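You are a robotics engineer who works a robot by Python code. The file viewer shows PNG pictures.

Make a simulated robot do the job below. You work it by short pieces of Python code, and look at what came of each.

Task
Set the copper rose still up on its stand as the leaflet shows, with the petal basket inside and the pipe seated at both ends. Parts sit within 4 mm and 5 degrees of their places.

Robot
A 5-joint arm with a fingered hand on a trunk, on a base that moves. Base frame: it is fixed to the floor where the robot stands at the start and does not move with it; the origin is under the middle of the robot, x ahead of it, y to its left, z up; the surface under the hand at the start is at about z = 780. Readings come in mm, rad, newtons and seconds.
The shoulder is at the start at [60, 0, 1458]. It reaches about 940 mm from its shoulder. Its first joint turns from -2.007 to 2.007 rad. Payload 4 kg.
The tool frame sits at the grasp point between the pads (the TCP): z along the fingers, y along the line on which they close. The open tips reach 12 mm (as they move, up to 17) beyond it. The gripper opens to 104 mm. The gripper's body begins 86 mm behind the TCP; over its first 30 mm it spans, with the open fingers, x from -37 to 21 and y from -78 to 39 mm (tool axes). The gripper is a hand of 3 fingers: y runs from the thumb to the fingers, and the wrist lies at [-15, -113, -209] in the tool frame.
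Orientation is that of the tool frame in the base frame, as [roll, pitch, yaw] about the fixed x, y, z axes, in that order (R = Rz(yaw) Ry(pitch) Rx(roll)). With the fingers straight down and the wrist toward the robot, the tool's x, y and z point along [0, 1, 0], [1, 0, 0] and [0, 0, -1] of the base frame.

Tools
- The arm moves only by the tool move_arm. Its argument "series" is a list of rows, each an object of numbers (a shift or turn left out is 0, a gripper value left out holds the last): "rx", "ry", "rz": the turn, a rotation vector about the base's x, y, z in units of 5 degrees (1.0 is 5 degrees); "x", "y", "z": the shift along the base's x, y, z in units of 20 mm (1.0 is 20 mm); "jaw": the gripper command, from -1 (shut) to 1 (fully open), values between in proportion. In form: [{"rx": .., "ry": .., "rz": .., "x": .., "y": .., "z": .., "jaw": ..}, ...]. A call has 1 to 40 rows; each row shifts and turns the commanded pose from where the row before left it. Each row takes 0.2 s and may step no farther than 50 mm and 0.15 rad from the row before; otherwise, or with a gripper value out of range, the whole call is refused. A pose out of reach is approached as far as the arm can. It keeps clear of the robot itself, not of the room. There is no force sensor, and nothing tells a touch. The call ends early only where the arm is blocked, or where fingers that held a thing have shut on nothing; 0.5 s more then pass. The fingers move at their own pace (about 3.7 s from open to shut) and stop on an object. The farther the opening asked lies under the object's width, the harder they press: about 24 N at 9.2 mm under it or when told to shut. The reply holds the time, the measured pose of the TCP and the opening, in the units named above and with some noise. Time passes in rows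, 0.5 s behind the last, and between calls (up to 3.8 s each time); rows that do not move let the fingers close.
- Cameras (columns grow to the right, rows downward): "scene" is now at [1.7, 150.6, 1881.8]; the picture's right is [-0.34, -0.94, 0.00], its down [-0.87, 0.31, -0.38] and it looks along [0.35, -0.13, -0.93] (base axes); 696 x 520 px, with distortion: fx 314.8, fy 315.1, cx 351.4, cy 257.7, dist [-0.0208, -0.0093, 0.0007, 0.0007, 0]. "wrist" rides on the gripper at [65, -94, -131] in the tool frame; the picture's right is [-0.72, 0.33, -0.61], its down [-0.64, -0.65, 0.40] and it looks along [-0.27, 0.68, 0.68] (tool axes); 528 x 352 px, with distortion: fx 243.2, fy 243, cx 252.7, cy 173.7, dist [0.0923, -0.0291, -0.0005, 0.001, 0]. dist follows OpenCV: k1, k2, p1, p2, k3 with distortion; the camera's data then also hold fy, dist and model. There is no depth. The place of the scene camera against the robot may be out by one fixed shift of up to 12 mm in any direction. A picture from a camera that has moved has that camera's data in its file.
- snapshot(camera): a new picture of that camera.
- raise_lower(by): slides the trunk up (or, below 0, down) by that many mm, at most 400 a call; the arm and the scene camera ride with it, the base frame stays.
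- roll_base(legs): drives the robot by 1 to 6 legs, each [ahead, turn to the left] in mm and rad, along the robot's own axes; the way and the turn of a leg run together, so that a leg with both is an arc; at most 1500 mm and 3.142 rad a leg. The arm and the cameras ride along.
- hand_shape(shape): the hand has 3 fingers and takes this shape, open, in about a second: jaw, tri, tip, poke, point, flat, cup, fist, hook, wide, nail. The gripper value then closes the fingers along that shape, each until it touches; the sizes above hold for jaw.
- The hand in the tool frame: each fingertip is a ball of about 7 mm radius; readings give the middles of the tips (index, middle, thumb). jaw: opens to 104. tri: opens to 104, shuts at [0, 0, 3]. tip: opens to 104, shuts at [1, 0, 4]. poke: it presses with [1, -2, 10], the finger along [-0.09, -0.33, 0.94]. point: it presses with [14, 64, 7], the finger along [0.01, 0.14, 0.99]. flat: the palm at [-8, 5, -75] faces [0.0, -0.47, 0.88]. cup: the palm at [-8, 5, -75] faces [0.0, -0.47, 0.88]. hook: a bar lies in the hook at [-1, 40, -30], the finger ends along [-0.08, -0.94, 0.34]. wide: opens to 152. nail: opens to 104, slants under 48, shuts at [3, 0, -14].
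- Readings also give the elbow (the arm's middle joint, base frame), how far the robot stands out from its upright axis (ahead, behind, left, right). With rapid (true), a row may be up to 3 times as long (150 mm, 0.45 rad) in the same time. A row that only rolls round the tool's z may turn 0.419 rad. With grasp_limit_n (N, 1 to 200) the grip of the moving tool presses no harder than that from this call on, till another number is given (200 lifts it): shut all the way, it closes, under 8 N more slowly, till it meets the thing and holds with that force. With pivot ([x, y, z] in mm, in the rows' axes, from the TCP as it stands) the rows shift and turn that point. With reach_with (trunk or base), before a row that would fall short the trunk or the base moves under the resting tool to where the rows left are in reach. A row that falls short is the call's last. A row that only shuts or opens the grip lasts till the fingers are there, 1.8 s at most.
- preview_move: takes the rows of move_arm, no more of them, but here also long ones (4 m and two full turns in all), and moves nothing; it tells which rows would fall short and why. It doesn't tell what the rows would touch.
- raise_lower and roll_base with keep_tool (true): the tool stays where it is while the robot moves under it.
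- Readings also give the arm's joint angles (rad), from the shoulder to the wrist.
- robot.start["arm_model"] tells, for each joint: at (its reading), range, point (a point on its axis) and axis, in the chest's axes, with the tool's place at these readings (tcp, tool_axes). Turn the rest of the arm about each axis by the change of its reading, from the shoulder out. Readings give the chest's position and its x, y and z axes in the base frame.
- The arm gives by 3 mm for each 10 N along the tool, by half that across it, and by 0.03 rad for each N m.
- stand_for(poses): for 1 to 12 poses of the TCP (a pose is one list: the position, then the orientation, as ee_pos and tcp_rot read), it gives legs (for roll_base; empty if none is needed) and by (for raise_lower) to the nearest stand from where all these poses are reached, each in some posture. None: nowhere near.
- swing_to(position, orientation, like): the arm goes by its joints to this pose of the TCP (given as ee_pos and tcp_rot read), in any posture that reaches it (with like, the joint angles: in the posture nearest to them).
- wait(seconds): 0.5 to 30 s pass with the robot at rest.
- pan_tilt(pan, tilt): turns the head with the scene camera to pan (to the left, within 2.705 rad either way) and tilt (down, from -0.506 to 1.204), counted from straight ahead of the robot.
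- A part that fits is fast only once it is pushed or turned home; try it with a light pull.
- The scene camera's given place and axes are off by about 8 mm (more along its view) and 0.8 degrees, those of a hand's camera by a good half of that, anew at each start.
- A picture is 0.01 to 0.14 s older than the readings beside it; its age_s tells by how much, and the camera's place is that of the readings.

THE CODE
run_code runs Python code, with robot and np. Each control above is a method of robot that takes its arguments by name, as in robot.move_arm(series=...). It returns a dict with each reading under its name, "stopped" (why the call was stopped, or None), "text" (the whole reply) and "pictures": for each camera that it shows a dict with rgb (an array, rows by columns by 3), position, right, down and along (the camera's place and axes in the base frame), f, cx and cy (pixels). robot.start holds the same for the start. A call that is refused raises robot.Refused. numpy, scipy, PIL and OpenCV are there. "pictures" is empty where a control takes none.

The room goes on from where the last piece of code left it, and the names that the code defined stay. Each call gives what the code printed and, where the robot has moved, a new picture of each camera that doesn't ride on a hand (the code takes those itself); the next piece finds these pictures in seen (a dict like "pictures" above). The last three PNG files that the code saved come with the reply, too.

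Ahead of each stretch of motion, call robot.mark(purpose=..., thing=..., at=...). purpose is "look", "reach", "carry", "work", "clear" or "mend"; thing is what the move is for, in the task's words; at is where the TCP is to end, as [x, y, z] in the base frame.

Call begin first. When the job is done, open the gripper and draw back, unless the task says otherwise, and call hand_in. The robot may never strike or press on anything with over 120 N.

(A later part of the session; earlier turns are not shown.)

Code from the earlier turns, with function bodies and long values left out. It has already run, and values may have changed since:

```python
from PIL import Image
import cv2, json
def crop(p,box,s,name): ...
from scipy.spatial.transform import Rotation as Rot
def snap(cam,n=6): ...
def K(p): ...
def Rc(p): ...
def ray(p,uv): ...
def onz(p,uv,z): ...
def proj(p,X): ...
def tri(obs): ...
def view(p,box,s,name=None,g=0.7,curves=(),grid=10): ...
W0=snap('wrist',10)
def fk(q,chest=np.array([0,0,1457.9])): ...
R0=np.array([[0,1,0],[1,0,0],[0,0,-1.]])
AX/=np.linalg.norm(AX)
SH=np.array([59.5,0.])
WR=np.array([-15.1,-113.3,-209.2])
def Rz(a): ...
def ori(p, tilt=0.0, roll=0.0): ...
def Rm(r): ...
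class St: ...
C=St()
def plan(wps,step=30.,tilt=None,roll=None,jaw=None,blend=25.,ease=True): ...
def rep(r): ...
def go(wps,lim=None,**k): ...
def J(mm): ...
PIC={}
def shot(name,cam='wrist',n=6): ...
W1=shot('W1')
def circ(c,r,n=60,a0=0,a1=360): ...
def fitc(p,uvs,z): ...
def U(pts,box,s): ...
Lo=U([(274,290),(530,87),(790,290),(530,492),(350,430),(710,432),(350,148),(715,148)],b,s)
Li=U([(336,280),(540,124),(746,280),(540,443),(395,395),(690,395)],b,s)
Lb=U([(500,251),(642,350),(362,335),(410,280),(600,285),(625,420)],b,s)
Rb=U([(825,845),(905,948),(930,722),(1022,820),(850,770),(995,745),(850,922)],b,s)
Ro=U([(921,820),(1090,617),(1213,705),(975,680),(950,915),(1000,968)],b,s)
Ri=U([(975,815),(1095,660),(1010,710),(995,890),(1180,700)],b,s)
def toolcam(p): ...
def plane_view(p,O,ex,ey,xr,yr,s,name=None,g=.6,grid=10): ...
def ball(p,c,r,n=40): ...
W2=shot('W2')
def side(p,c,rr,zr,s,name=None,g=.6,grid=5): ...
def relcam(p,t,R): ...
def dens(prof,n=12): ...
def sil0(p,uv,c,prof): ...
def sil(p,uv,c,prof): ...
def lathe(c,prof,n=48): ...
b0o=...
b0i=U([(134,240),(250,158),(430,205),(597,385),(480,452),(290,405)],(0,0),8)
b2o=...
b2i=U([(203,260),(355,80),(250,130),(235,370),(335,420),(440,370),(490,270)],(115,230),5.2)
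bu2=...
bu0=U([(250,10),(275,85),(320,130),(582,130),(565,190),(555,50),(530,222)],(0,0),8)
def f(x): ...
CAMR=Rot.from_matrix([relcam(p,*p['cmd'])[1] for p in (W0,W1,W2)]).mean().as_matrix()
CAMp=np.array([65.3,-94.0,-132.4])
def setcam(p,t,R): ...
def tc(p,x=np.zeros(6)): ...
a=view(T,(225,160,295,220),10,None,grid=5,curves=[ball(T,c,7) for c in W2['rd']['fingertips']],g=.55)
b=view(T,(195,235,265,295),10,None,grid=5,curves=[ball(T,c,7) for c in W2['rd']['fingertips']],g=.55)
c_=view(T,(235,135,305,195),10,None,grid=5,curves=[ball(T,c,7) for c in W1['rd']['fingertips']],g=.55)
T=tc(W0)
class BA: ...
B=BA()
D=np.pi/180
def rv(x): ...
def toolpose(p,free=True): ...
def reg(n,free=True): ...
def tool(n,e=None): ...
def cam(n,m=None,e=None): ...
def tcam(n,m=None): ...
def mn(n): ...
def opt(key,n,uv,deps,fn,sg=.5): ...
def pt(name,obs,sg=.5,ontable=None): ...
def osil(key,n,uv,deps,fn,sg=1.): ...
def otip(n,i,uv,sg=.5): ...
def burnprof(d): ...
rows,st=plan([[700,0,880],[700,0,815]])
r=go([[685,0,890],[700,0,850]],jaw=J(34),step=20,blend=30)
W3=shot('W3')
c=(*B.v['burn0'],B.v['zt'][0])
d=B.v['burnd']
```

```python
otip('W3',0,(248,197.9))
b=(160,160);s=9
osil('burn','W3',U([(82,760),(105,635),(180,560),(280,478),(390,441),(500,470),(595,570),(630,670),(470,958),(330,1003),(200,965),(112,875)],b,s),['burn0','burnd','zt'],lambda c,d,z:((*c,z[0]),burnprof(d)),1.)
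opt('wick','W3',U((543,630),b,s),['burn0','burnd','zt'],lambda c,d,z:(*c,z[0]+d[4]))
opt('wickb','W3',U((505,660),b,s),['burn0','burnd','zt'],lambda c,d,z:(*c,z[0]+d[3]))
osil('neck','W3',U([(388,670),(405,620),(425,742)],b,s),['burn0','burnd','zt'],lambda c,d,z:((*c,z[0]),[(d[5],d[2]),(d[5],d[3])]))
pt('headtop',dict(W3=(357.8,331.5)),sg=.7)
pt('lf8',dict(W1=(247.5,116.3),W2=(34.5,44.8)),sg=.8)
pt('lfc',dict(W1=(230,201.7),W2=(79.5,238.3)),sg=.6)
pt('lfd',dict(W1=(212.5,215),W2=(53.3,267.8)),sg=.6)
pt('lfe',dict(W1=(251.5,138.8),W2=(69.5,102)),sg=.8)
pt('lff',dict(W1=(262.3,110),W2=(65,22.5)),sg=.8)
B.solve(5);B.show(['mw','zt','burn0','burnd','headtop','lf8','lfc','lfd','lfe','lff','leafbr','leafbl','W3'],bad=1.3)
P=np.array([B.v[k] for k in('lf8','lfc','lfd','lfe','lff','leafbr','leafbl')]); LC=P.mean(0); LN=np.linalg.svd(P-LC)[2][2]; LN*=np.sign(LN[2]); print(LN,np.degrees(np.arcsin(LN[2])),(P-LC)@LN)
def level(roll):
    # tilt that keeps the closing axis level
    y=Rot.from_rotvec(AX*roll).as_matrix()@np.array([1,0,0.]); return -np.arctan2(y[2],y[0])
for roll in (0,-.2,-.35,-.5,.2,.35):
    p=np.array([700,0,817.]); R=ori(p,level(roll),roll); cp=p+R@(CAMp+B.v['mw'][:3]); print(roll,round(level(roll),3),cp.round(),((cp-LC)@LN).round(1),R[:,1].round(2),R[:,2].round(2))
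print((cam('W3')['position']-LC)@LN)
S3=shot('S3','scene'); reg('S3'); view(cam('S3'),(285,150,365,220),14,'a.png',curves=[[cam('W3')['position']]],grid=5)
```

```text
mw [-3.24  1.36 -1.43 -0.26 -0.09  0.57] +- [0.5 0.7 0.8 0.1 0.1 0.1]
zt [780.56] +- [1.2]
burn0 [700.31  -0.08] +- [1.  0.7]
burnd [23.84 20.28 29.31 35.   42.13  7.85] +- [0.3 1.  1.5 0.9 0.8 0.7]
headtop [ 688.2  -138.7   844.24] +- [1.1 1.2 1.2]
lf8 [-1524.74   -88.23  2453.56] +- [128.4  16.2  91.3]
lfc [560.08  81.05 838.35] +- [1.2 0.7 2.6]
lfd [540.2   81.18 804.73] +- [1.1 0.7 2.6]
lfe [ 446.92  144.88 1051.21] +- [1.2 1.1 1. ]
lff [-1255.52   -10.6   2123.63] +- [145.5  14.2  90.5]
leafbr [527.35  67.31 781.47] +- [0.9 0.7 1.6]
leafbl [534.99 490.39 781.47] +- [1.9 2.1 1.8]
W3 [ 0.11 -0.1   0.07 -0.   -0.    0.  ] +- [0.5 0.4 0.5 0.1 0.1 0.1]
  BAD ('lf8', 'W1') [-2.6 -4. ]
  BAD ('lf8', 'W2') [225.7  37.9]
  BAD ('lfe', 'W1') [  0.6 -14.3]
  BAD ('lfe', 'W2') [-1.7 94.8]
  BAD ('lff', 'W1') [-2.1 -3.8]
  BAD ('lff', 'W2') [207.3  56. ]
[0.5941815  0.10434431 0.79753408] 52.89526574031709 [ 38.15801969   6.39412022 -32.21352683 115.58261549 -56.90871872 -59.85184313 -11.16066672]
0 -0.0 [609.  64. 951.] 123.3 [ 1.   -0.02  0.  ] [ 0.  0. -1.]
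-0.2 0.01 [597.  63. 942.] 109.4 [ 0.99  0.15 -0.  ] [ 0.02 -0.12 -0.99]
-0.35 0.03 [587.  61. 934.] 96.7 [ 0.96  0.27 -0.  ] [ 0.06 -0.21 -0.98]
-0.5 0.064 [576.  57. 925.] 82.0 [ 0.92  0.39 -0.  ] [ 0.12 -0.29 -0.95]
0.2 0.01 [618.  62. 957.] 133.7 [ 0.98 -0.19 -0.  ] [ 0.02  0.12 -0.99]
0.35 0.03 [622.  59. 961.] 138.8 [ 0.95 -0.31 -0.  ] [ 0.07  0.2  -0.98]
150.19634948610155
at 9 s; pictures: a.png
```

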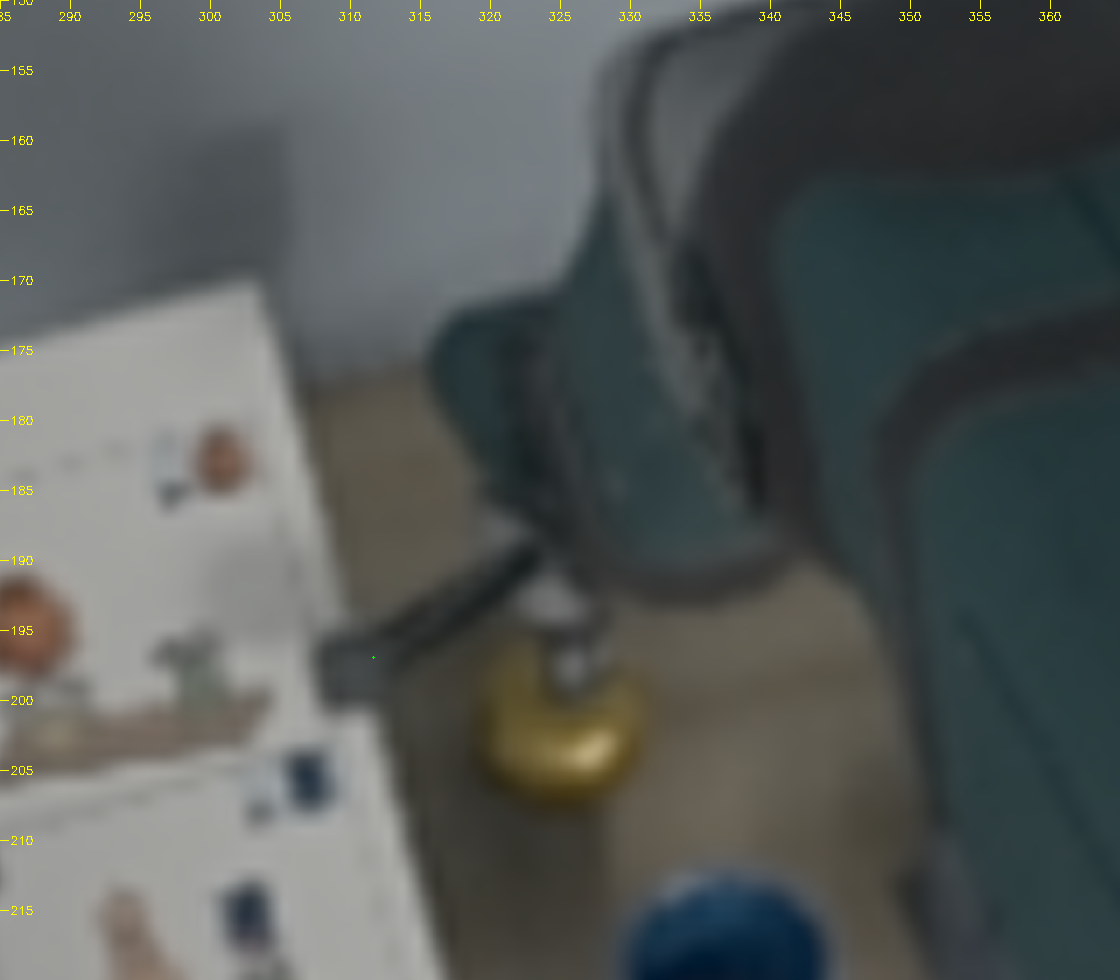

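```python
OBS={}
def pt(name,obs,sg=.5,ontable=None):
    if name not in B.v:
        n,uv=list(obs.items())[0]; ws=[(cam(n),uv) for n,uv in obs.items() if n[0]=='W']
        B.var(name,tri(ws)[0] if len(ws)>1 else onz(cam(n),uv,800))
    for n,uv in obs.items(): opt(name,n,np.array(uv,float),[name],lambda x:x,sg)
    if ontable is not None: B.add((name,'z'),[name,'zt'],lambda x,z:(x[2]-z[0]-ontable[0])/ontable[1])
def drop(name):
    B.v.pop(name,None)
    for k in [k for k in B.f if name in B.f[k][0]]: del B.f[k]
for k in('lf8','lfe','lff'): drop(k)
pt('lf8',dict(W1=(247.5,116.3),W2=(34.5,44.8)),sg=.8)
pt('lff',dict(W1=(262.3,110),W2=(65,22.5)),sg=.8)
B.solve(5);B.show(['mw','zt','burn0','burnd','headtop','lf8','lfc','lfd','lff','leafbr','leafbl','W3'],bad=1.3)
P=np.array([B.v[k] for k in('lf8','lfc','lfd','lff','leafbr','leafbl')]); LC=P.mean(0); LN=np.linalg.svd(P-LC)[2][2]; LN*=np.sign(LN[2]); print(LN,np.degrees(np.arcsin(LN[2])),(P-LC)@LN)
for roll in (0,-.2,-.35):
    p=np.array([700,0,817.]); R=ori(p,level(roll),roll); cp=p+R@(CAMp+B.v['mw'][:3]); print(roll,cp.round(),((cp-LC)@LN).round(1))
def tcp_for(target,off,tilt=None,roll=None):
    tilt=C.tilt if tilt is None else tilt; roll=C.roll if roll is None else roll
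    p=np.array(target,float)
    for i in range(8): p=np.array(target)-ori(p,tilt,roll)@np.array(off)
    return p
p=tcp_for((*B.v['burn0'],B.v['zt'][0]+36.5),(0.2,-0.3,3.7),.01,-.2); print(p)
r=go(p,tilt=.01,roll=-.2,step=8,jaw=J(28))
print(r['fingertips'])
W4=shot('W4'); reg('W4')
c=(*B.v['burn0'],B.v['zt'][0]); d=B.v['burnd']
view(cam('W4'),(160,150,300,280),9,'b.png',curves=[lathe(c,[(d[0],2),(d[0],d[1])]),lathe(c,[(d[5],d[2]),(d[5],d[3]),(2.5,d[4])],24)])
```

```text
mw [-3.27  1.82 -1.99 -0.07 -0.02  0.61] +- [0.5 0.7 0.8 0.1 0.1 0.1]
zt [780.07] +- [1.2]
burn0 [700.26   0.04] +- [1.  0.7]
burnd [23.91 20.21 29.38 35.13 42.32  7.84] +- [0.3 1.  1.5 0.9 0.8 0.7]
headtop [ 688.04 -138.92  843.73] +- [1.1 1.2 1.2]
lf8 [615.7  170.29 933.21] +- [2.  1.4 2.2]
lfc [560.04  81.26 837.47] +- [1.2 0.7 2.6]
lfd [539.73  81.45 804.3 ] +- [1.1 0.7 2.6]
lff [627.08 163.23 953.49] +- [2.2 1.4 2.1]
leafbr [526.69  67.55 781.09] +- [0.9 0.7 1.6]
leafbl [534.79 489.8  780.91] +- [1.9 2.1 1.8]
W3 [ 0.01  0.03 -0.07  0.01 -0.   -0.  ] +- [0.5 0.4 0.5 0.1 0.1 0.1]
[-0.86787947  0.01665305  0.49649562] 29.768421648687493 [ 0.04437259 -0.67166339  0.49003627  0.11652926  0.05222746 -0.03150218]
0 [609.  64. 951.] 12.9
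-0.2 [597.  63. 943.] 19.0
-0.35 [587.  61. 935.] 24.0
[700.51603925   0.32634196 820.26794652]
t 10.1 stop None cmd [700.5   0.3 820.3] ee [701.6, 0.4, 820.9] fk [700.2   0.4 819.7] gap 28.5 dR [ 0.06  0.17 -0.16] q [0.012, 1.909, 0.0, 0.672, 0.0, -0.091, -0.197] chest [-0.6, 0.1, 1457.9]
[[0.6, 21.4, 4.9], [-8.6, -4.4, -47.2], [0.2, -21.6, 3.0]]
at 10 s; pictures: scene, b.png
```

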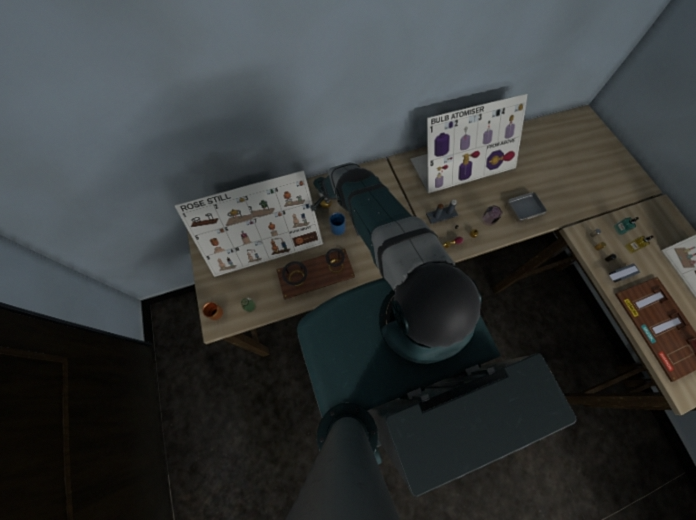

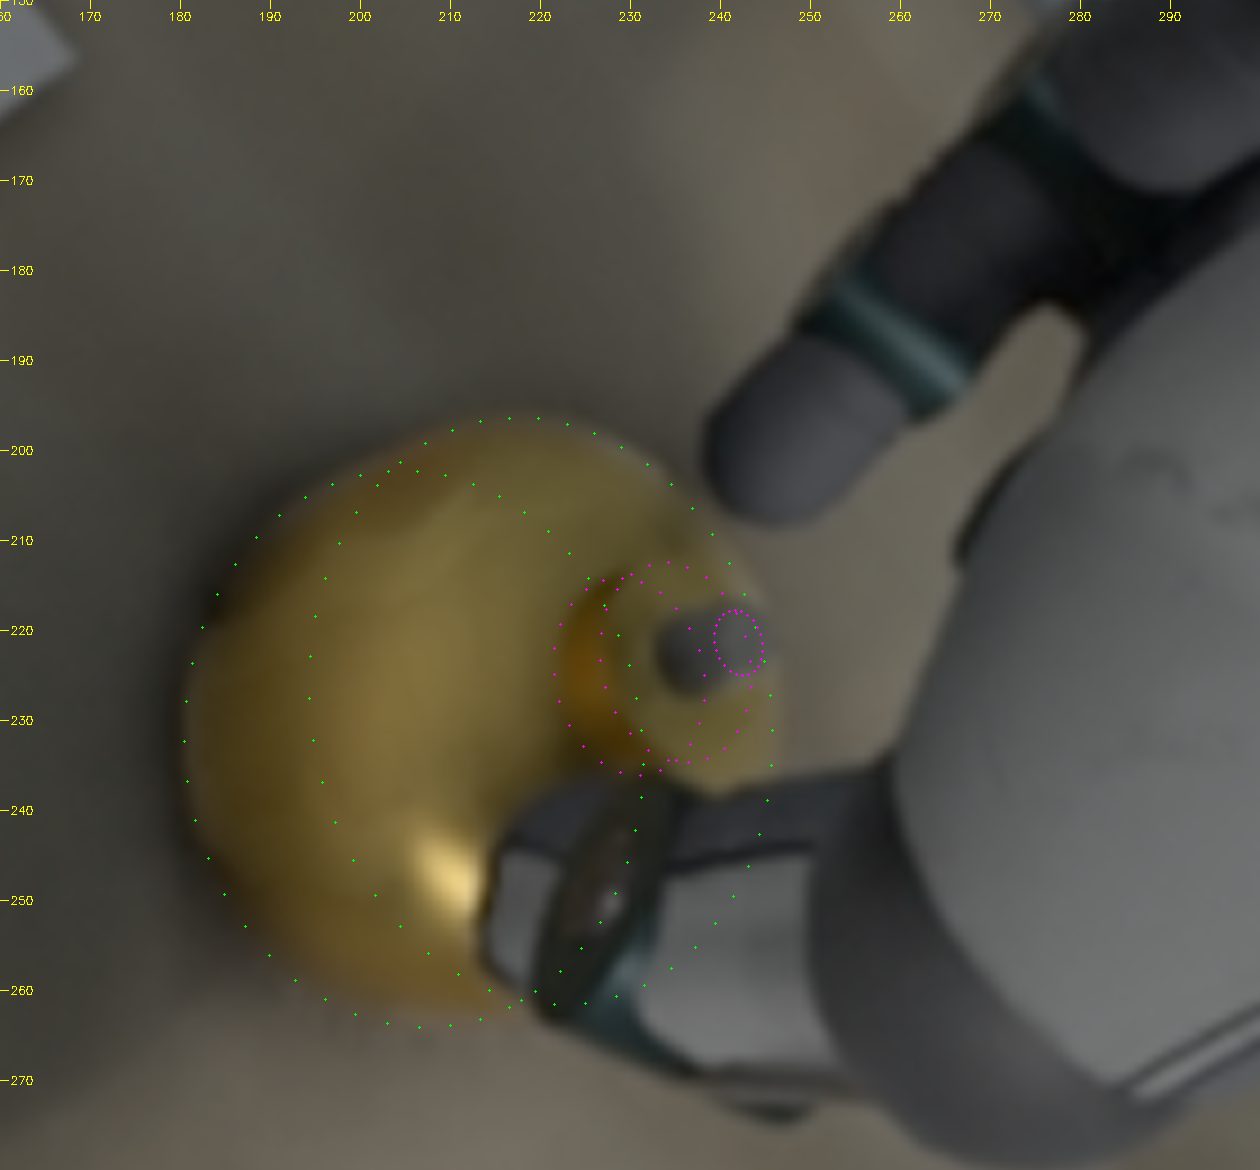

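```python
def grip(jaw,lim=None,n=1):
    kw={} if lim is None else dict(grasp_limit_n=lim)
    r=robot.move_arm(series=[{'jaw':float(jaw)}]+[{}]*(n-1) if False else [{'jaw':float(jaw)}]*n,**kw); C.jaw=jaw; rep(r); print(r['fingertips']); return r
r=go(C.p+[0,0,-2.7],step=3)
r=grip(-1,12)
W5=shot('W5'); reg('W5')
a=view(cam('W5'),(170,160,290,280),6,None,curves=[lathe(c,[(d[0],2),(d[0],d[1])]),lathe(c,[(d[5],d[2]),(d[5],d[3]),(2.5,d[4])],24)])
if 8<r['finger_gap']<22:
    robot.mark(purpose='carry',thing='burner',at=[422,200,827])
    r=go(C.p+[-2,0,22],step=8); print(r['fingertips'])
W6=shot('W6'); reg('W6')
b=view(cam('W6'),(170,160,290,280),6,None)
Image.fromarray(np.hstack([a,b])).save('a.png')
```

```text
t 10.9 stop None cmd [700.5   0.3 817.6] ee [700.6, 1.1, 817.6] fk [700.4   0.4 817.3] gap 28.5 dR [ 0.12  0.13 -0.1 ] q [0.012, 1.922, 0.0, 0.653, 0.0, -0.087, -0.195] chest [-0.6, 0.1, 1457.9]
t 12.2 stop None cmd [700.5   0.3 817.6] ee [700.8, 1.1, 819.8] fk [701.2   0.4 819.7] gap 18.8 dR [ 0.14  0.   -0.14] q [0.012, 1.915, 0.0, 0.661, 0.0, -0.091, -0.195] chest [-1.2, 0.1, 1458.0]
[[-0.4, 16.2, 4.4], [-8.3, -4.1, -51.8], [0.3, -16.1, 2.8]]
t 13.4 stop stopped in row 4: the held thing left the tool; the commanded pose is now the measured one cmd [698.5   0.3 839.6] ee [697.4, -0.7, 840.1] fk [696.7   0.4 839.2] gap 4.0 dR [ 0.02  0.05 -0.2 ] q [0.012, 1.808, 0.0, 0.833, 0.0, -0.154, -0.197] chest [-0.8, 0.1, 1457.9]
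t: 13.4
ee_pos: [697.4, -0.7, 840.1]
tcp_rot: [-3.141, 0.121, 1.715]
finger_gap: 4.0
shape: tip
fingertips: [[1.2, 9.6, 4.0], [-8.9, -3.8, -50.0], [-0.1, -8.3, 2.7]]
joint angles: [0.012, 1.808, 0.0, 0.833, 0.0, -0.154, -0.197]
elbow: [380.8, -1.7, 1342.1]
joints allow a turn about the tool's z of: [0.0, 0.0]
trunk travel left (down, up): [-971.0, 19.0]
robot x, y, heading: [-3.8, -0.9, -0.002]
stands out: [741.0, 286.0, 326.0, 326.0]
chest position: [-0.8, 0.1, 1457.9]
chest axes: [[1.0, 0.0, 0.0001], [0.0, 1.0, -0.0001], [-0.0001, 0.0001, 1.0]]
head pan, tilt: [-0.346, 1.185]
stopped in row 4: the held thing left the tool; the commanded pose is now the measured one
Traceback (most recent call last):
  File "code17", line 11, in <module>
    r=go(C.p+[-2,0,22],step=8); print(r['fingertips'])
  File "code4", line 50, in go
    if r['stopped']: print(r['text']); raise RuntimeError('stopped')
                                       ^^^^^^^^^^^^^^^^^^^^^^^^^^^^^
RuntimeError: stopped
at 13 s; pictures: scene
```

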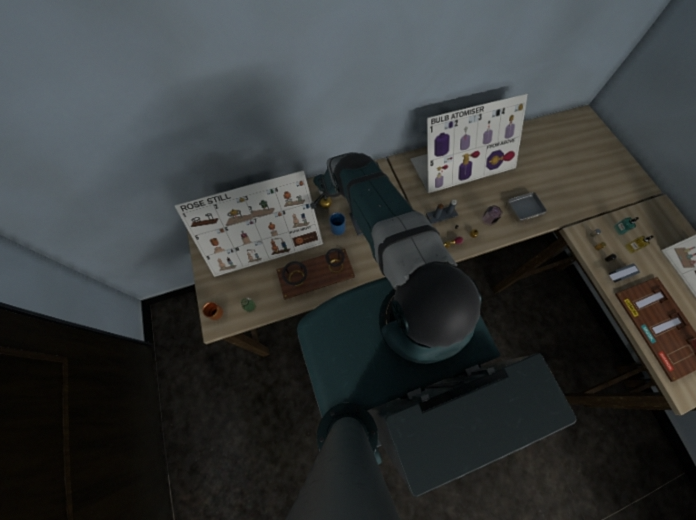

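```python
def resync():
    r=C.last; f,Rf=fk(r['joint angles'],np.array(r['chest position'])); C.p=(f+np.array(r['ee_pos']))/2; q=r['joint angles']
    C.roll=q[6]; C.tilt=2.4958-(q[1]+q[3]+q[5]); C.R=ori(C.p,C.tilt,C.roll); print('resync',C.p,C.tilt,C.roll)
resync()
W6=shot('W6'); reg('W6')
cv=[lathe(c,[(d[0],2),(d[0],d[1])]),lathe(c,[(9,d[2]),(9,d[3]),(2.5,d[4])],24)]
a=view(cam('W5'),(160,160,280,280),6,None,curves=cv)
b=view(cam('W6'),(160,160,280,280),6,None,curves=cv)
Image.fromarray(np.hstack([a,b])).save('a.png')
a=side(cam('W4'),c,40,(760,850),8); b=side(cam('W5'),c,40,(760,850),8)
Image.fromarray(np.hstack([a,b])).save('b.png')
```

```text
resync [697.07091618  -0.14444368 839.62863761] 0.008799999999999919 -0.197
at 13 s; pictures: a.png, b.png
```

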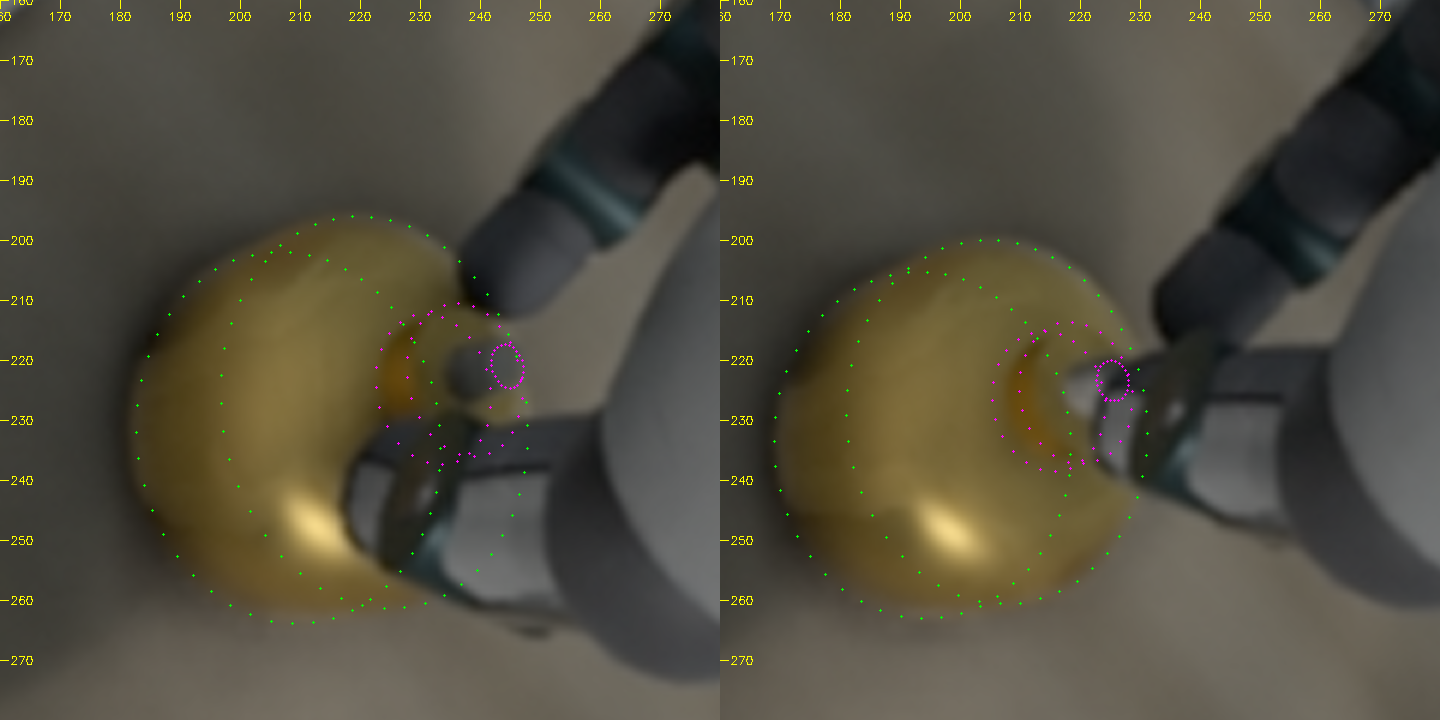

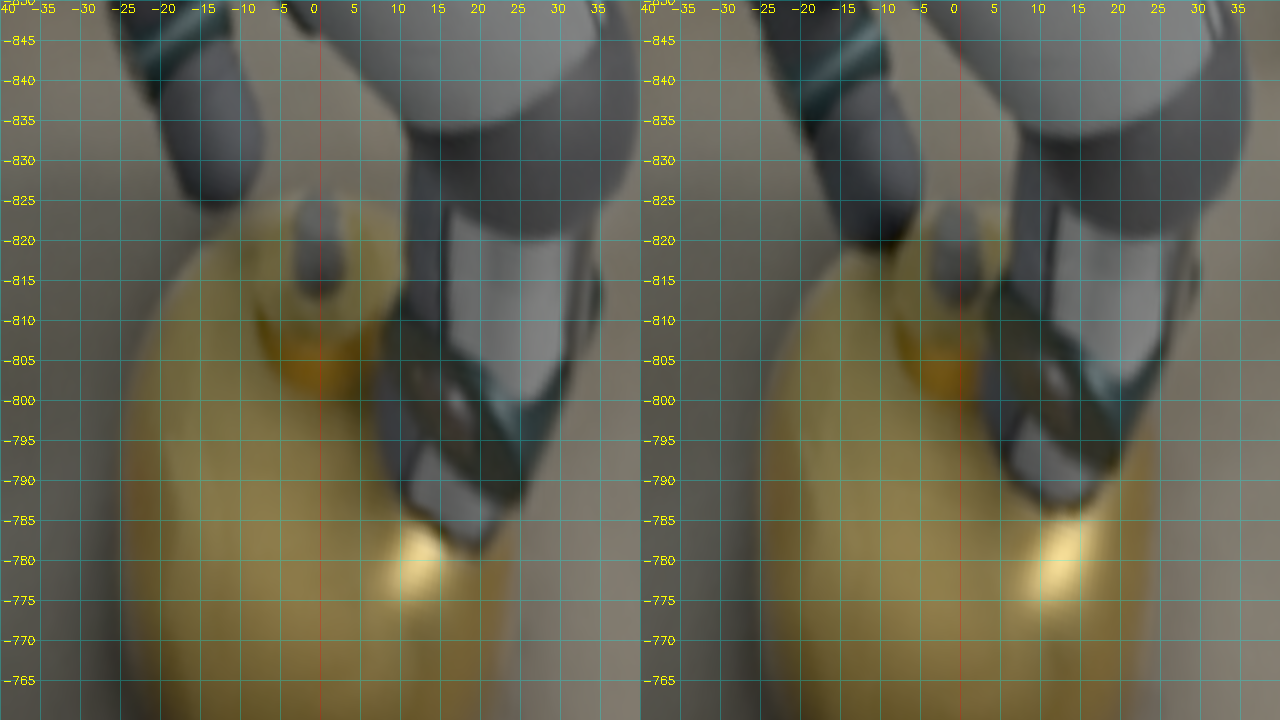

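```python
def caps(a,b,ra,rb,n=6): return np.c_[np.linspace(a,b,n),np.linspace(ra,rb,n)]
def finger(mcp,tip,Ls):
    mcp=np.array(mcp,float);tip=np.array(tip,float); ch=np.linalg.norm(tip-mcp)
    best=None
    for b in np.linspace(0,1.9,96):
        an=np.array([0,b,1.7*b]); P=np.cumsum(np.c_[np.cos(an),np.sin(an)]*np.array(Ls)[:,None],0)
        if np.linalg.norm(P[-1])<=ch: break
    e1=P[-1]/np.linalg.norm(P[-1]); e2=np.array([e1[1],-e1[0]]); u=(tip-mcp)/ch; v=np.cross(u,[1,0,0]); v/=np.linalg.norm(v)
    Q=[mcp]+[mcp+u*(p@e1)+v*(p@e2) for p in P[:2]]+[tip]; rr=[11,9.5,8.5,7]
    return np.vstack([caps(Q[i],Q[i+1],rr[i],rr[i+1]) for i in range(3)])
def hand(gap,shape='tip'):
    h=gap/2+7.3; H={}
    tm=np.array([-1,-39,-47.]); tt=np.array([0,-h-.5,3.]); ip=np.array([0,np.interp(h,[8,16,32,59],[-20,-27,-38,-52]),np.interp(h,[8,32,59],[-12,-11,-13.5])])
    H['thumb']=np.vstack([caps(tm,ip,11,9.5),caps(ip,tt,9.5,7.5)])
    H['thenar']=caps((5.5,-25,-73),tm,19.5,12)
    H['index']=finger((10,30,-80),(0 if shape=='tip' else 6,h,4),(44,26,18))
    H['middle']=finger((-12,31,-80),(-9,-4,-47) if shape=='tip' else (-11,h,4),(48,30,19))
    H['palm']=np.vstack([caps((x,28,-81),(x,-55,-122),14,16,8) for x in(-14,-3,7)])
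    H['wrist']=caps((-15,-52,-127),(-15,-113,-209),28,42)
    H['cam']=np.vstack([caps((20,-60,-130),(64,-97,-139),6,6),[[64,-97,-139,14]]])
    return H
def d_ring(P,c,r0,r1,z0,z1):
    r=np.hypot(P[:,0]-c[0],P[:,1]-c[1]); a=np.maximum(r0-r,r-r1) if r0>0 else r-r1; b=np.maximum(z0-P[:,2],P[:,2]-z1)
    return np.hypot(np.maximum(a,0),np.maximum(b,0))+np.minimum(np.maximum(a,b),0)
def d_box(P,lo,hi):
    q=np.maximum(np.array(lo)-P,P-np.array(hi)); return np.linalg.norm(np.maximum(q,0),axis=1)+np.minimum(q.max(1),0)
def d_leaf(P):
    ex=B.v['leafbl']-B.v['leafbr']; ex/=np.linalg.norm(ex); up=np.cross(ex,LN); up*=np.sign(up[2]); Q=(P-B.v['leafbr'])@np.array([ex,up,LN]).T
    return d_box(Q,(0,0,-3),(422,300,0))
ENV={}
def mkenv():
    zb=B.v['zb'][0]
    for k,dk in(('L','Ld'),('Rr','Rd')):
        c=B.v[k].copy(); d=B.v[dk].copy()
        ENV[k+'ring']=lambda P,c=c,d=d:d_ring(P,c,d[2],d[1],zb+d[0]-5,zb+d[0])
        ENV[k+'rim']=lambda P,c=c,d=d:d_ring(P,c,d[3]-2,d[3]+2,zb,zb+3.5)
        for a in(39,-41):
            q=c+(d[1]+d[2])/2*np.array([np.cos(a*D),np.sin(a*D)]); ENV[k+'post%d'%a]=lambda P,q=q,d=d:d_ring(P,q,0,3,zb,zb+d[0])
    ENV['table']=lambda P:d_box(P,(298,-1200,750),(842,565,780)); ENV['board']=lambda P:d_box(P,(360,-6,780),(482,267,zb))
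    ENV['leaf']=d_leaf; ENV['wall']=lambda P:845-P[:,0]
mkenv()
ENV['bucket']=lambda P:d_ring(P,B.v['buck0'],0,30,780,857)
ENV['head']=lambda P:d_ring(P,(688,-139),0,29,780,844)
ENV['coil']=lambda P:d_ring(P,(536,-121),0,24,780,903)
ENV['pipe']=lambda P:d_box(P,(595,-245,780),(618,-78,892))
ENV['pot']=lambda P:d_ring(P,(402,-180),0,46,780,865)
ENV['flask']=lambda P:d_ring(P,(381,389),0,21,780,842)
ENV['col']=lambda P:d_ring(P,(399,505),0,27,780,845)
def clear(p,R,H,skip=(),n=4):
    out=[]
    for hk,S in H.items():
        P=S[:,:3]@R.T+p
        for ek,f in ENV.items():
            if ek not in skip: out.append((round(float((f(P)-S[:,3]).min()),1),hk,ek))
    return sorted(out)[:n]
def tr_for(theta,eps=0.):
    # theta>0: camera side low (mirrored); eps: elevation of closing axis
    from scipy.optimize import fsolve
    def f(x):
        R=Rot.from_rotvec([0,-x[0],0]).as_matrix()@Rot.from_rotvec(AX*x[1]).as_matrix()@R0
        return [np.arctan2(-R[2,0],-R[2,2])-theta*D,R[2,1]-np.sin(eps*D)]
    r0=-np.arctan2(np.sin(theta*D),0.6*np.cos(theta*D))
    return fsolve(f,[level(r0),r0])
for shp,hh in(('tip',15),('jaw',17)):
  H=hand(54,shp); Ho=hand(64,shp)
  for th in(30,40,45,50,55,60,65):
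    t,ro=tr_for(th)
    p=tcp_for((*B.v['burn0'],780+hh),(0,0,3.5),t,ro); a=clear(p,ori(p,t,ro),Ho,n=3)
    p=tcp_for((*B.v['L'],B.v['zb'][0]+hh+6),(0,0,3.5),t,ro); R=ori(p,t,ro); b=clear(p,R,H,n=3)
    print(shp,th,round(t,2),round(ro,2),'yaz',round(np.arctan2(R[1,1],R[0,1])/D),'\n   pick',a,'\n   place',b)
```

```text
tip 30 0.16 -0.76 yaz 65 
   pick [(7.6, 'index', 'table'), (7.9, 'thumb', 'table'), (21.9, 'cam', 'leaf')] 
   place [(-10.7, 'middle', 'Lring'), (-9.8, 'thumb', 'Lring'), (-4.6, 'thenar', 'Lring')]
tip 40 0.27 -0.95 yaz 72 
   pick [(7.6, 'index', 'table'), (7.9, 'thumb', 'table'), (16.2, 'cam', 'bucket')] 
   place [(-11.1, 'middle', 'Lring'), (-6.7, 'thumb', 'Lring'), (-5.0, 'thenar', 'Lring')]
tip 45 0.32 -1.03 yaz 75 
   pick [(7.6, 'index', 'table'), (7.9, 'thumb', 'table'), (9.2, 'palm', 'bucket')] 
   place [(-9.7, 'middle', 'Lring'), (-4.9, 'thumb', 'Lring'), (-3.3, 'thenar', 'Lring')]
tip 50 0.39 -1.1 yaz 78 
   pick [(0.3, 'palm', 'bucket'), (5.2, 'cam', 'bucket'), (7.2, 'wrist', 'bucket')] 
   place [(-9.1, 'middle', 'Lring'), (-2.5, 'thumb', 'Lring'), (-1.1, 'thenar', 'Lring')]
tip 55 0.45 -1.17 yaz 80 
   pick [(-7.7, 'palm', 'bucket'), (-1.6, 'wrist', 'bucket'), (4.2, 'cam', 'bucket')] 
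   place [(-7.9, 'middle', 'Lring'), (0.4, 'thumb', 'Lring'), (1.1, 'thenar', 'Lring')]
tip 60 0.51 -1.24 yaz 82 
   pick [(-11.1, 'palm', 'bucket'), (-10.7, 'wrist', 'bucket'), (3.6, 'cam', 'bucket')] 
   place [(-7.8, 'middle', 'Lring'), (3.6, 'thumb', 'Lring'), (3.8, 'thenar', 'Lring')]
tip 65 0.58 -1.3 yaz 84 
   pick [(-19.6, 'wrist', 'bucket'), (-13.5, 'palm', 'bucket'), (0.1, 'wrist', 'Rrring')] 
   place [(-4.2, 'middle', 'Lring'), (6.8, 'thumb', 'Lring'), (7.0, 'thenar', 'Lring')]
jaw 30 0.16 -0.76 yaz 65 
   pick [(6.6, 'index', 'table'), (9.9, 'thumb', 'table'), (15.1, 'middle', 'table')] 
   place [(-11.2, 'thumb', 'Lring'), (-2.7, 'middle', 'Lpost39'), (-2.7, 'thenar', 'Lring')]
jaw 40 0.27 -0.95 yaz 72 
   pick [(5.8, 'index', 'table'), (9.9, 'thumb', 'table'), (16.7, 'cam', 'bucket')] 
   place [(-7.7, 'thumb', 'Lring'), (-4.2, 'thenar', 'Lring'), (-0.2, 'middle', 'Lring')]
jaw 45 0.32 -1.03 yaz 75 
   pick [(5.4, 'index', 'table'), (9.9, 'thumb', 'table'), (10.9, 'cam', 'bucket')] 
   place [(-5.3, 'thumb', 'Lring'), (-3.1, 'thenar', 'Lring'), (0.5, 'middle', 'Lring')]
jaw 50 0.39 -1.1 yaz 78 
   pick [(2.0, 'palm', 'bucket'), (5.1, 'index', 'table'), (5.9, 'cam', 'bucket')] 
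   place [(-3.2, 'thumb', 'Lring'), (-1.1, 'thenar', 'Lring'), (1.4, 'middle', 'Lring')]
jaw 55 0.45 -1.17 yaz 80 
   pick [(-6.5, 'palm', 'bucket'), (0.3, 'wrist', 'bucket'), (4.2, 'cam', 'bucket')] 
   place [(-0.7, 'thumb', 'Lring'), (0.8, 'thenar', 'Lring'), (2.4, 'middle', 'Lring')]
jaw 60 0.51 -1.24 yaz 82 
   pick [(-10.5, 'palm', 'bucket'), (-8.8, 'wrist', 'bucket'), (3.6, 'cam', 'bucket')] 
   place [(2.2, 'thumb', 'Lring'), (3.2, 'thenar', 'Lring'), (3.7, 'middle', 'Lring')]
jaw 65 0.58 -1.3 yaz 84 
   pick [(-17.9, 'wrist', 'bucket'), (-13.5, 'palm', 'bucket'), (1.2, 'wrist', 'Rrring')] 
   place [(5.1, 'middle', 'Lring'), (5.4, 'thumb', 'Lring'), (6.1, 'thenar', 'Lring')]
at 13 s; pictures: none, as the robot has not moved
```

```python
print('edge',onz(cam('W1'),[(0,322.5),(28,351.5)],780),onz(cam('W0'),[(0,287),(220,266)],780),onz(cam('S0'),[(206,343),(300,313.5)],780))
print('board',onz(cam('W1'),[(2,202),(143,350),(101,149),(0,188.5)],789))
for th in(15,20,25,30,35):
    t,ro=tr_for(th)
    p=tcp_for((*B.v['burn0'],780+13),(-2,0,3.5),t,ro); print(th,p.round(),clear(p,ori(p,t,ro),hand(72,'jaw'),n=5))
    rows,st=plan([p],tilt=t,roll=ro); print(robot.preview_move(series=rows)['text'][:200])
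def prev(wps,**k):
    rows,st=plan(wps,step=48,ease=False,**k); return robot.preview_move(series=rows)['text']
for th in(65,70,75,80):
    t,ro=tr_for(th)
    for c_,z in(((335,205),780),(B.v['L'],795)):
        p=tcp_for((*c_,z+16),(0,0,3.5),t,ro); print(th,p.round(),clear(p,ori(p,t,ro),hand(56,'jaw'),n=5)); print('   ',prev([p],tilt=t,roll=ro)[:400])
```

```text
edge [[300.64903323 152.52009076 780.        ]
 [299.60276165 113.99767756 780.        ]] [[ 295.9845612   -15.77259786  780.        ]
 [ 293.49253546 -268.40220121  780.        ]] [[304.04592995 560.44339241 780.        ]
 [293.67988991 227.1445252  780.        ]]
board [[363.12604176 253.15428825 789.        ]
 [359.8475508   26.29606517 789.        ]
 [481.4998453  263.6141839  789.        ]
 [370.05461654 267.27876384 789.        ]]
15 [699.   3. 796.] [(3.4, 'index', 'table'), (5.5, 'thumb', 'table'), (7.8, 'middle', 'table'), (9.6, 'cam', 'leaf'), (29.6, 'wrist', 'leaf')]
every row is in reach
fingertips at the last pose, as now bent (base frame): [[710.0, 6.0, 792.0], [695.0, 5.0, 846.0], [693.0, -1.0, 793.0]]
20 [699.   3. 796.] [(2.8, 'index', 'table'), (5.3, 'thumb', 'table'), (8.6, 'middle', 'table'), (14.1, 'cam', 'leaf'), (26.0, 'wrist', 'leaf')]
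every row is in reach
fingertips at the last pose, as now bent (base frame): [[709.0, 7.0, 792.0], [693.0, 9.0, 845.0], [693.0, -2.0, 793.0]]
25 [699.   3. 795.] [(2.2, 'index', 'table'), (5.1, 'thumb', 'table'), (9.4, 'middle', 'table'), (18.0, 'cam', 'leaf'), (23.3, 'wrist', 'leaf')]
every row is in reach
fingertips at the last pose, as now bent (base frame): [[708.0, 7.0, 791.0], [690.0, 12.0, 844.0], [693.0, -2.0, 793.0]]
30 [698.   3. 795.] [(1.6, 'index', 'table'), (4.9, 'thumb', 'table'), (10.1, 'middle', 'table'), (20.6, 'cam', 'leaf'), (21.1, 'wrist', 'leaf')]
every row is in reach
fingertips at the last pose, as now bent (base frame): [[708.0, 8.0, 791.0], [686.0, 14.0, 842.0], [693.0, -3.0, 792.0]]
35 [698.   3. 795.] [(1.0, 'index', 'table'), (4.8, 'thumb', 'table'), (10.8, 'middle', 'table'), (18.6, 'wrist', 'leaf'), (20.7, 'cam', 'bucket')]
every row is in reach
fingertips at the last pose, as now bent (base frame): [[708.0, 8.0, 791.0], [683.0, 16.0, 840.0], [694.0, -4.0, 792.0]]
65 [332. 205. 797.] [(3.4, 'index', 'table'), (8.7, 'thumb', 'table'), (17.6, 'thumb', 'board'), (18.8, 'middle', 'table'), (20.1, 'middle', 'board')]
    would fall short: row 13, 14, 15, 16 (row 13: the arm would meet the robot's body; short by 15.0 mm and 0.07 rad; the last pose is in reach with the trunk moved by -150.0 mm; with reach_with the robot looks for a place from which the rows are in reach)
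fingertips at the last pose, as now bent (base frame): [[336.0, 215.0, 795.0], [293.0, 199.0, 827.0], [336.0, 197.0, 797.0]]
65 [419. 201. 812.] [(6.1, 'thumb', 'Lring'), (6.2, 'middle', 'Lring'), (6.5, 'thenar', 'Lring'), (7.1, 'index', 'Lrim'), (9.4, 'index', 'board')]
    would fall short: row 13, 14 (row 13: the arm would meet the robot's body; short by 14.0 mm and 0.07 rad; the last pose is in reach with the trunk moved by -50.0 mm; with reach_with the robot looks for a place from which the rows are in reach)
fingertips at the last pose, as now bent (base frame): [[424.0, 210.0, 810.0], [379.0, 200.0, 842.0], [421.0, 192.0, 812.0]]
70 [332. 205. 797.] [(3.2, 'index', 'table'), (8.7, 'thumb', 'table'), (16.9, 'thumb', 'board'), (19.2, 'middle', 'table'), (21.7, 'middle', 'board')]
    would fall short: row 12, 13, 14, 15, 16 (row 12: the arm would meet the robot's body; short by 6.0 mm and 0.035 rad; the last pose is in reach with the trunk moved by -150.0 mm; with reach_with the robot looks for a place from which the rows are in reach)
fingertips at the last pose, as now bent (base frame): [[336.0, 215.0, 794.0], [291.0, 198.0, 822.0], [337.0, 197.0, 795.0]]
70 [419. 201. 812.] [(7.0, 'index', 'Lrim'), (7.8, 'middle', 'Lring'), (9.2, 'index', 'board'), (9.4, 'thumb', 'Lring'), (9.8, 'thenar', 'Lring')]
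    would fall short: row 12, 13, 14 (row 12: the arm would meet the robot's body; short by 9.0 mm and 0.052 rad; the last pose is in reach with the trunk moved by -100.0 mm; with reach_with the robot looks for a place from which the rows are in reach)
fingertips at the last pose, as now bent (base frame): [[424.0, 210.0, 809.0], [376.0, 200.0, 837.0], [421.0, 192.0, 811.0]]
75 [332. 205. 797.] [(3.1, 'index', 'table'), (8.6, 'thumb', 'table'), (16.3, 'thumb', 'board'), (19.2, 'thenar', 'table'), (19.5, 'middle', 'table')]
    would fall short: row 12, 13, 14, 15, 16 (row 12: the arm would meet the robot's body; short by 20.0 mm and 0.105 rad; no clear posture reaches the last pose from here; with reach_with the robot looks for a place from which the rows are in reach)
fingertips at the last pose, as now bent (base frame): [[336.0, 215.0, 794.0], [289.0, 197.0, 818.0], [337.0, 197.0, 796.0]]
75 [419. 201. 812.] [(6.9, 'index', 'Lrim'), (9.1, 'index', 'board'), (9.1, 'middle', 'Lring'), (12.2, 'thumb', 'Lrim'), (12.6, 'thumb', 'Lring')]
    would fall short: row 12, 13, 14 (row 12: the arm would meet the robot's body; short by 24.0 mm and 0.122 rad; the last pose is in reach with the trunk moved by -100.0 mm; with reach_with the robot looks for a place from which the rows are in reach)
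fingertips at the last pose, as now bent (base frame): [[424.0, 210.0, 810.0], [374.0, 199.0, 833.0], [422.0, 192.0, 811.0]]
80 [332. 205. 797.] [(3.0, 'index', 'table'), (8.6, 'thumb', 'table'), (15.2, 'thenar', 'table'), (15.9, 'thumb', 'board'), (19.7, 'middle', 'table')]
    would fall short: row 11, 12, 13, 14, 15, 16 (row 11: the arm would meet the robot's body; short by 8.0 mm and 0.035 rad; no clear posture reaches the last pose from here; with reach_with the robot looks for a place from which the rows are in reach)
fingertips at the last pose, as now bent (base frame): [[336.0, 215.0, 795.0], [287.0, 196.0, 814.0], [337.0, 197.0, 796.0]]
80 [419. 200. 812.] [(6.8, 'index', 'Lrim'), (9.1, 'index', 'board'), (10.5, 'middle', 'Lring'), (12.2, 'thumb', 'Lrim'), (14.1, 'thenar', 'board')]
    would fall short: row 12, 13, 14, 15 (row 12: the arm would meet the robot's body; short by 21.0 mm and 0.122 rad; the last pose is in reach with the trunk moved by -100.0 mm; with reach_with the robot looks for a place from which the rows are in reach)
fingertips at the last pose, as now bent (base frame): [[423.0, 210.0, 809.0], [372.0, 200.0, 829.0], [421.0, 193.0, 811.0]]
at 13 s; pictures: scene
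```

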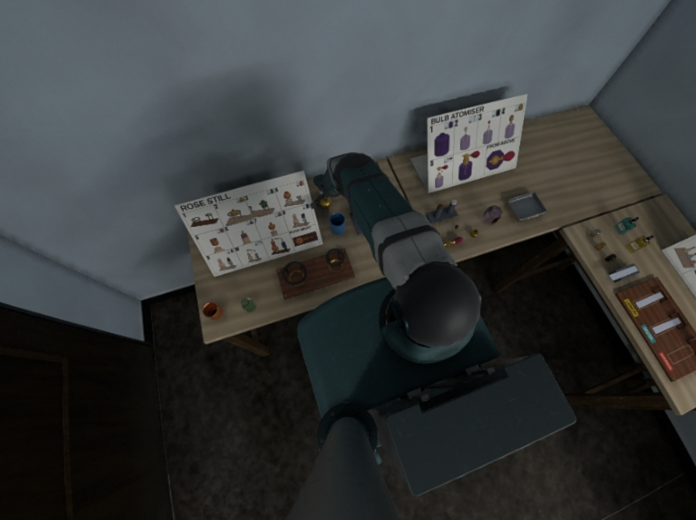

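```python
def ik(p,R,sh):
    w=p+R@WR; r=np.linalg.norm(w[:2]-sh[:2]); dz=w[2]-sh[2]; L1,L2=341.4,356.5; dd=np.hypot(r,dz)
    if dd>L1+L2: return None
    a=np.arctan2(r,dz); b=np.arccos((L1*L1+dd*dd-L2*L2)/(2*L1*dd)); c=np.arccos((L2*L2+dd*dd-L1*L1)/(2*L2*dd))
    q2=a-b-1.3222+1.2128; q24=a+c-2.6452+3.7432
    return q2,q24-q2,r
t,ro=tr_for(70); p=tcp_for((*B.v['L'],811),(0,0,3.5),t,ro); rows,st=plan([p],step=48,ease=False,tilt=t,roll=ro)
for s_ in st[9:]: print(np.round(ik(s_[0],s_[3],np.r_[SH,1458]),2))
SH0=SH.copy()
for dx,dz in((0,-200),(-80,-200),(-100,-220),(-120,-250)):
    SH=SH0+[dx,0]; print(dx,dz)
    for nm,c_,th in(('regrasp',(335,205,796),70),('L',(422,200,806),70),('Rin',(350,75,830),70),('R',(419,50,825),70),('flask',(381,389,815),70),('burner',(700,0,794),25),('head',(688,-139,815),0),('col',(399,505,825),0),('topR',(419,50,1080),0),('topL',(422,200,1100),0),('far',(780,150,830),0)):
        t,ro=tr_for(th); p=tcp_for(c_,(0,0,3.5),t,ro); q=ik(p,ori(p,t,ro),np.r_[SH,1458+dz])
        print('   ',nm,None if q is None else np.round([q[0],q[1],2.4958-t-q[0]-q[1],q[2]],2))
SH=SH0.copy()
```

```text
[  1.92   2.44 264.04]
[  1.97   2.42 243.25]
[  2.02   2.4  223.9 ]
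[  2.08   2.37 206.12]
[  2.13   2.33 190.06]
0 -200
    regrasp [  1.72   3.15  -3.03 118.99]
    L [  1.58   3.09  -2.82 189.88]
    Rin [ 1.73  3.3  -3.18 75.38]
    R [  1.61   3.22  -2.98 138.64]
    flask [  1.48   2.94  -2.56 280.77]
    burner [  1.31   2.44  -1.37 504.31]
    head [  1.26   2.4   -1.16 530.21]
    col [  1.18   2.57  -1.26 495.02]
    topR [  0.06   3.61  -1.18 249.35]
    topL [  0.12   3.44  -1.07 300.44]
    far [  1.45   1.88  -0.84 622.49]
-80 -200
    regrasp [  1.61   3.06  -2.83 186.23]
    L [  1.51   2.95  -2.62 261.67]
    Rin [  1.57   3.22  -2.94 153.75]
    R [  1.49   3.1   -2.74 218.29]
    flask [  1.46   2.8   -2.41 335.26]
    burner [  1.47   2.02  -1.11 584.32]
    head [  1.44   1.95  -0.9  608.55]
    col [  1.26   2.36  -1.12 543.04]
    topR [  0.24   3.36  -1.11 328.78]
    topL [  0.28   3.21  -1.   372.06]
    far None
-100 -220
    regrasp [  1.54   3.1   -2.79 203.73]
    L [  1.44   2.97  -2.57 280.  ]
    Rin [  1.48   3.25  -2.88 173.45]
    R [  1.42   3.12  -2.68 238.22]
    flask [  1.4    2.81  -2.37 349.81]
    burner [  1.47   1.94  -1.03 604.32]
    head [  1.46   1.85  -0.81 628.19]
    col [  1.23   2.33  -1.07 556.  ]
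    topR [  0.23   3.29  -1.02 348.67]
    topL [  0.28   3.14  -0.92 390.36]
    far None
-120 -250
    regrasp [  1.43   3.15  -2.73 221.44]
    L [  1.35   3.01  -2.51 298.46]
    Rin [  1.36   3.3   -2.82 193.17]
    R [  1.31   3.15  -2.62 258.16]
    flask [  1.32   2.85  -2.32 364.69]
    burner [  1.46   1.87  -0.94 624.32]
    head [  1.46   1.75  -0.71 647.85]
    col [  1.19   2.31  -1.   569.3 ]
    topR [  0.2    3.2   -0.91 368.56]
    topL [  0.26   3.05  -0.82 408.79]
    far None
at 13 s; pictures: none, as the robot has not moved
```

```python
def ik(p,R,sh):
    w=p+R@WR; r=np.linalg.norm(w[:2]-sh[:2]); dz=w[2]-sh[2]; L1,L2=341.4,356.5; dd=np.hypot(r,dz)
    if dd>L1+L2: return None
    a=np.arctan2(r,dz); b=np.arccos((L1*L1+dd*dd-L2*L2)/(2*L1*dd)); c=np.arccos((L2*L2+dd*dd-L1*L1)/(2*L2*dd))
    q2=a-b-1.3222+1.2128; q24=a+c-3.6380+3.7432
    return q2,q24-q2,r
for s_ in st[9:]: print(np.round(ik(s_[0],s_[3],np.r_[SH,1458]),2),s_[1])
for dx,dz in((0,0),(0,-200),(-80,-200),(-120,-250)):
    SH=SH0+[dx,0]; print(dx,dz)
    for nm,c_,th in(('regrasp',(335,205,796),70),('L',(422,200,806),70),('Rin',(350,75,830),70),('R',(419,50,825),70),('flask',(381,389,815),70),('burner',(700,0,794),25),('head',(688,-139,815),0),('col',(399,505,825),0),('topR',(419,50,1080),0),('topL',(422,200,1100),0)):
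        t,ro=tr_for(th); p=tcp_for(c_,(0,0,3.5),t,ro); q=ik(p,ori(p,t,ro),np.r_[SH,1458+dz])
        print('   ',nm,None if q is None else np.round([q[0],q[1],2.4958-t-q[0]-q[1],q[2]],2))
SH=SH0.copy()
```

```text
[  1.92   1.44 264.04] 0.4656564204779516
[  1.97   1.43 243.25] 0.5113420625257469
[  2.02   1.41 223.9 ] 0.557027704573542
[  2.08   1.38 206.12] 0.6027133466213371
[  2.13   1.33 190.06] 0.6483989886691324
0 0
    regrasp [  2.24   1.36  -1.75 118.99]
    L [  2.15   1.31  -1.61 189.88]
    Rin [ 2.2   1.56 -1.92 75.38]
    R [  2.14   1.48  -1.77 138.64]
    flask [  2.09   1.15  -1.39 280.77]
    burner [  2.02   0.59  -0.22 504.31]
    head [  1.93   0.63  -0.07 530.21]
    col [  1.78   0.96  -0.25 495.02]
    topR [  0.87   2.47  -0.85 249.35]
    topL [  0.8    2.36  -0.66 300.44]
0 -200
    regrasp [  1.72   2.16  -2.03 118.99]
    L [  1.58   2.1   -1.83 189.88]
    Rin [ 1.73  2.31 -2.19 75.38]
    R [  1.61   2.23  -1.99 138.64]
    flask [  1.48   1.94  -1.57 280.77]
    burner [  1.31   1.45  -0.38 504.31]
    head [  1.26   1.4   -0.17 530.21]
    col [  1.18   1.58  -0.26 495.02]
    topR [  0.06   2.62  -0.19 249.35]
    topL [  0.12   2.45  -0.07 300.44]
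-80 -200
    regrasp [  1.61   2.07  -1.84 186.23]
    L [  1.51   1.96  -1.62 261.67]
    Rin [  1.57   2.23  -1.95 153.75]
    R [  1.49   2.1   -1.75 218.29]
    flask [  1.46   1.8   -1.42 335.26]
    burner [  1.47   1.02  -0.12 584.32]
    head [  1.44   0.95   0.1  608.55]
    col [  1.26   1.36  -0.13 543.04]
    topR [  0.24   2.37  -0.11 328.78]
    topL [  0.28   2.22  -0.   372.06]
-120 -250
    regrasp [  1.43   2.16  -1.74 221.44]
    L [  1.35   2.01  -1.51 298.46]
    Rin [  1.36   2.31  -1.82 193.17]
    R [  1.31   2.16  -1.62 258.16]
    flask [  1.32   1.86  -1.32 364.69]
    burner [  1.46   0.87   0.05 624.32]
    head [  1.46   0.76   0.28 647.85]
    col [  1.19   1.32  -0.01 569.3 ]
    topR [  0.2    2.21   0.08 368.56]
    topL [  0.26   2.06   0.18 408.79]
at 13 s; pictures: none, as the robot has not moved
```

```python
t,ro=tr_for(25); p=tcp_for((*(B.v['burn0']+[-.5,0]),780+14),(-2,0,3.5),t,ro)
robot.mark(purpose='mend',thing='burner',at=[float(v) for v in p])
r=robot.hand_shape(shape='jaw'); rep(r)
r=go([p+[0,0,25],p],tilt=t,roll=ro,jaw=J(70),step=9); print(r['fingertips'])
W7=shot('W7'); reg('W7')
view(cam('W7'),(0,0,528,352),2.7,'a.png',curves=cv,grid=20)
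```

```text
t 14.3 stop None cmd [697.1  -0.1 839.6] ee [697.4, -0.7, 839.9] fk [697.5   0.4 839.6] gap 96.0 dR [-0.1   0.04  0.04] q [0.012, 1.808, 0.0, 0.831, 0.0, -0.152, -0.197] chest [-0.6, 0.1, 1457.9]
t 16.2 stop None cmd [698.1   2.9 796.3] ee [698.5, 2.5, 796.6] fk [697.3   2.7 795.9] gap 69.3 dR [ 0.02  0.11 -0.14] q [-0.019, 2.014, 0.0, 0.595, 0.0, -0.227, -0.656] chest [-0.6, 0.1, 1457.9]
[[5.7, 42.1, 3.9], [-10.8, 42.0, 4.9], [0.5, -43.3, 2.8]]
at 16 s; pictures: scene, a.png
```

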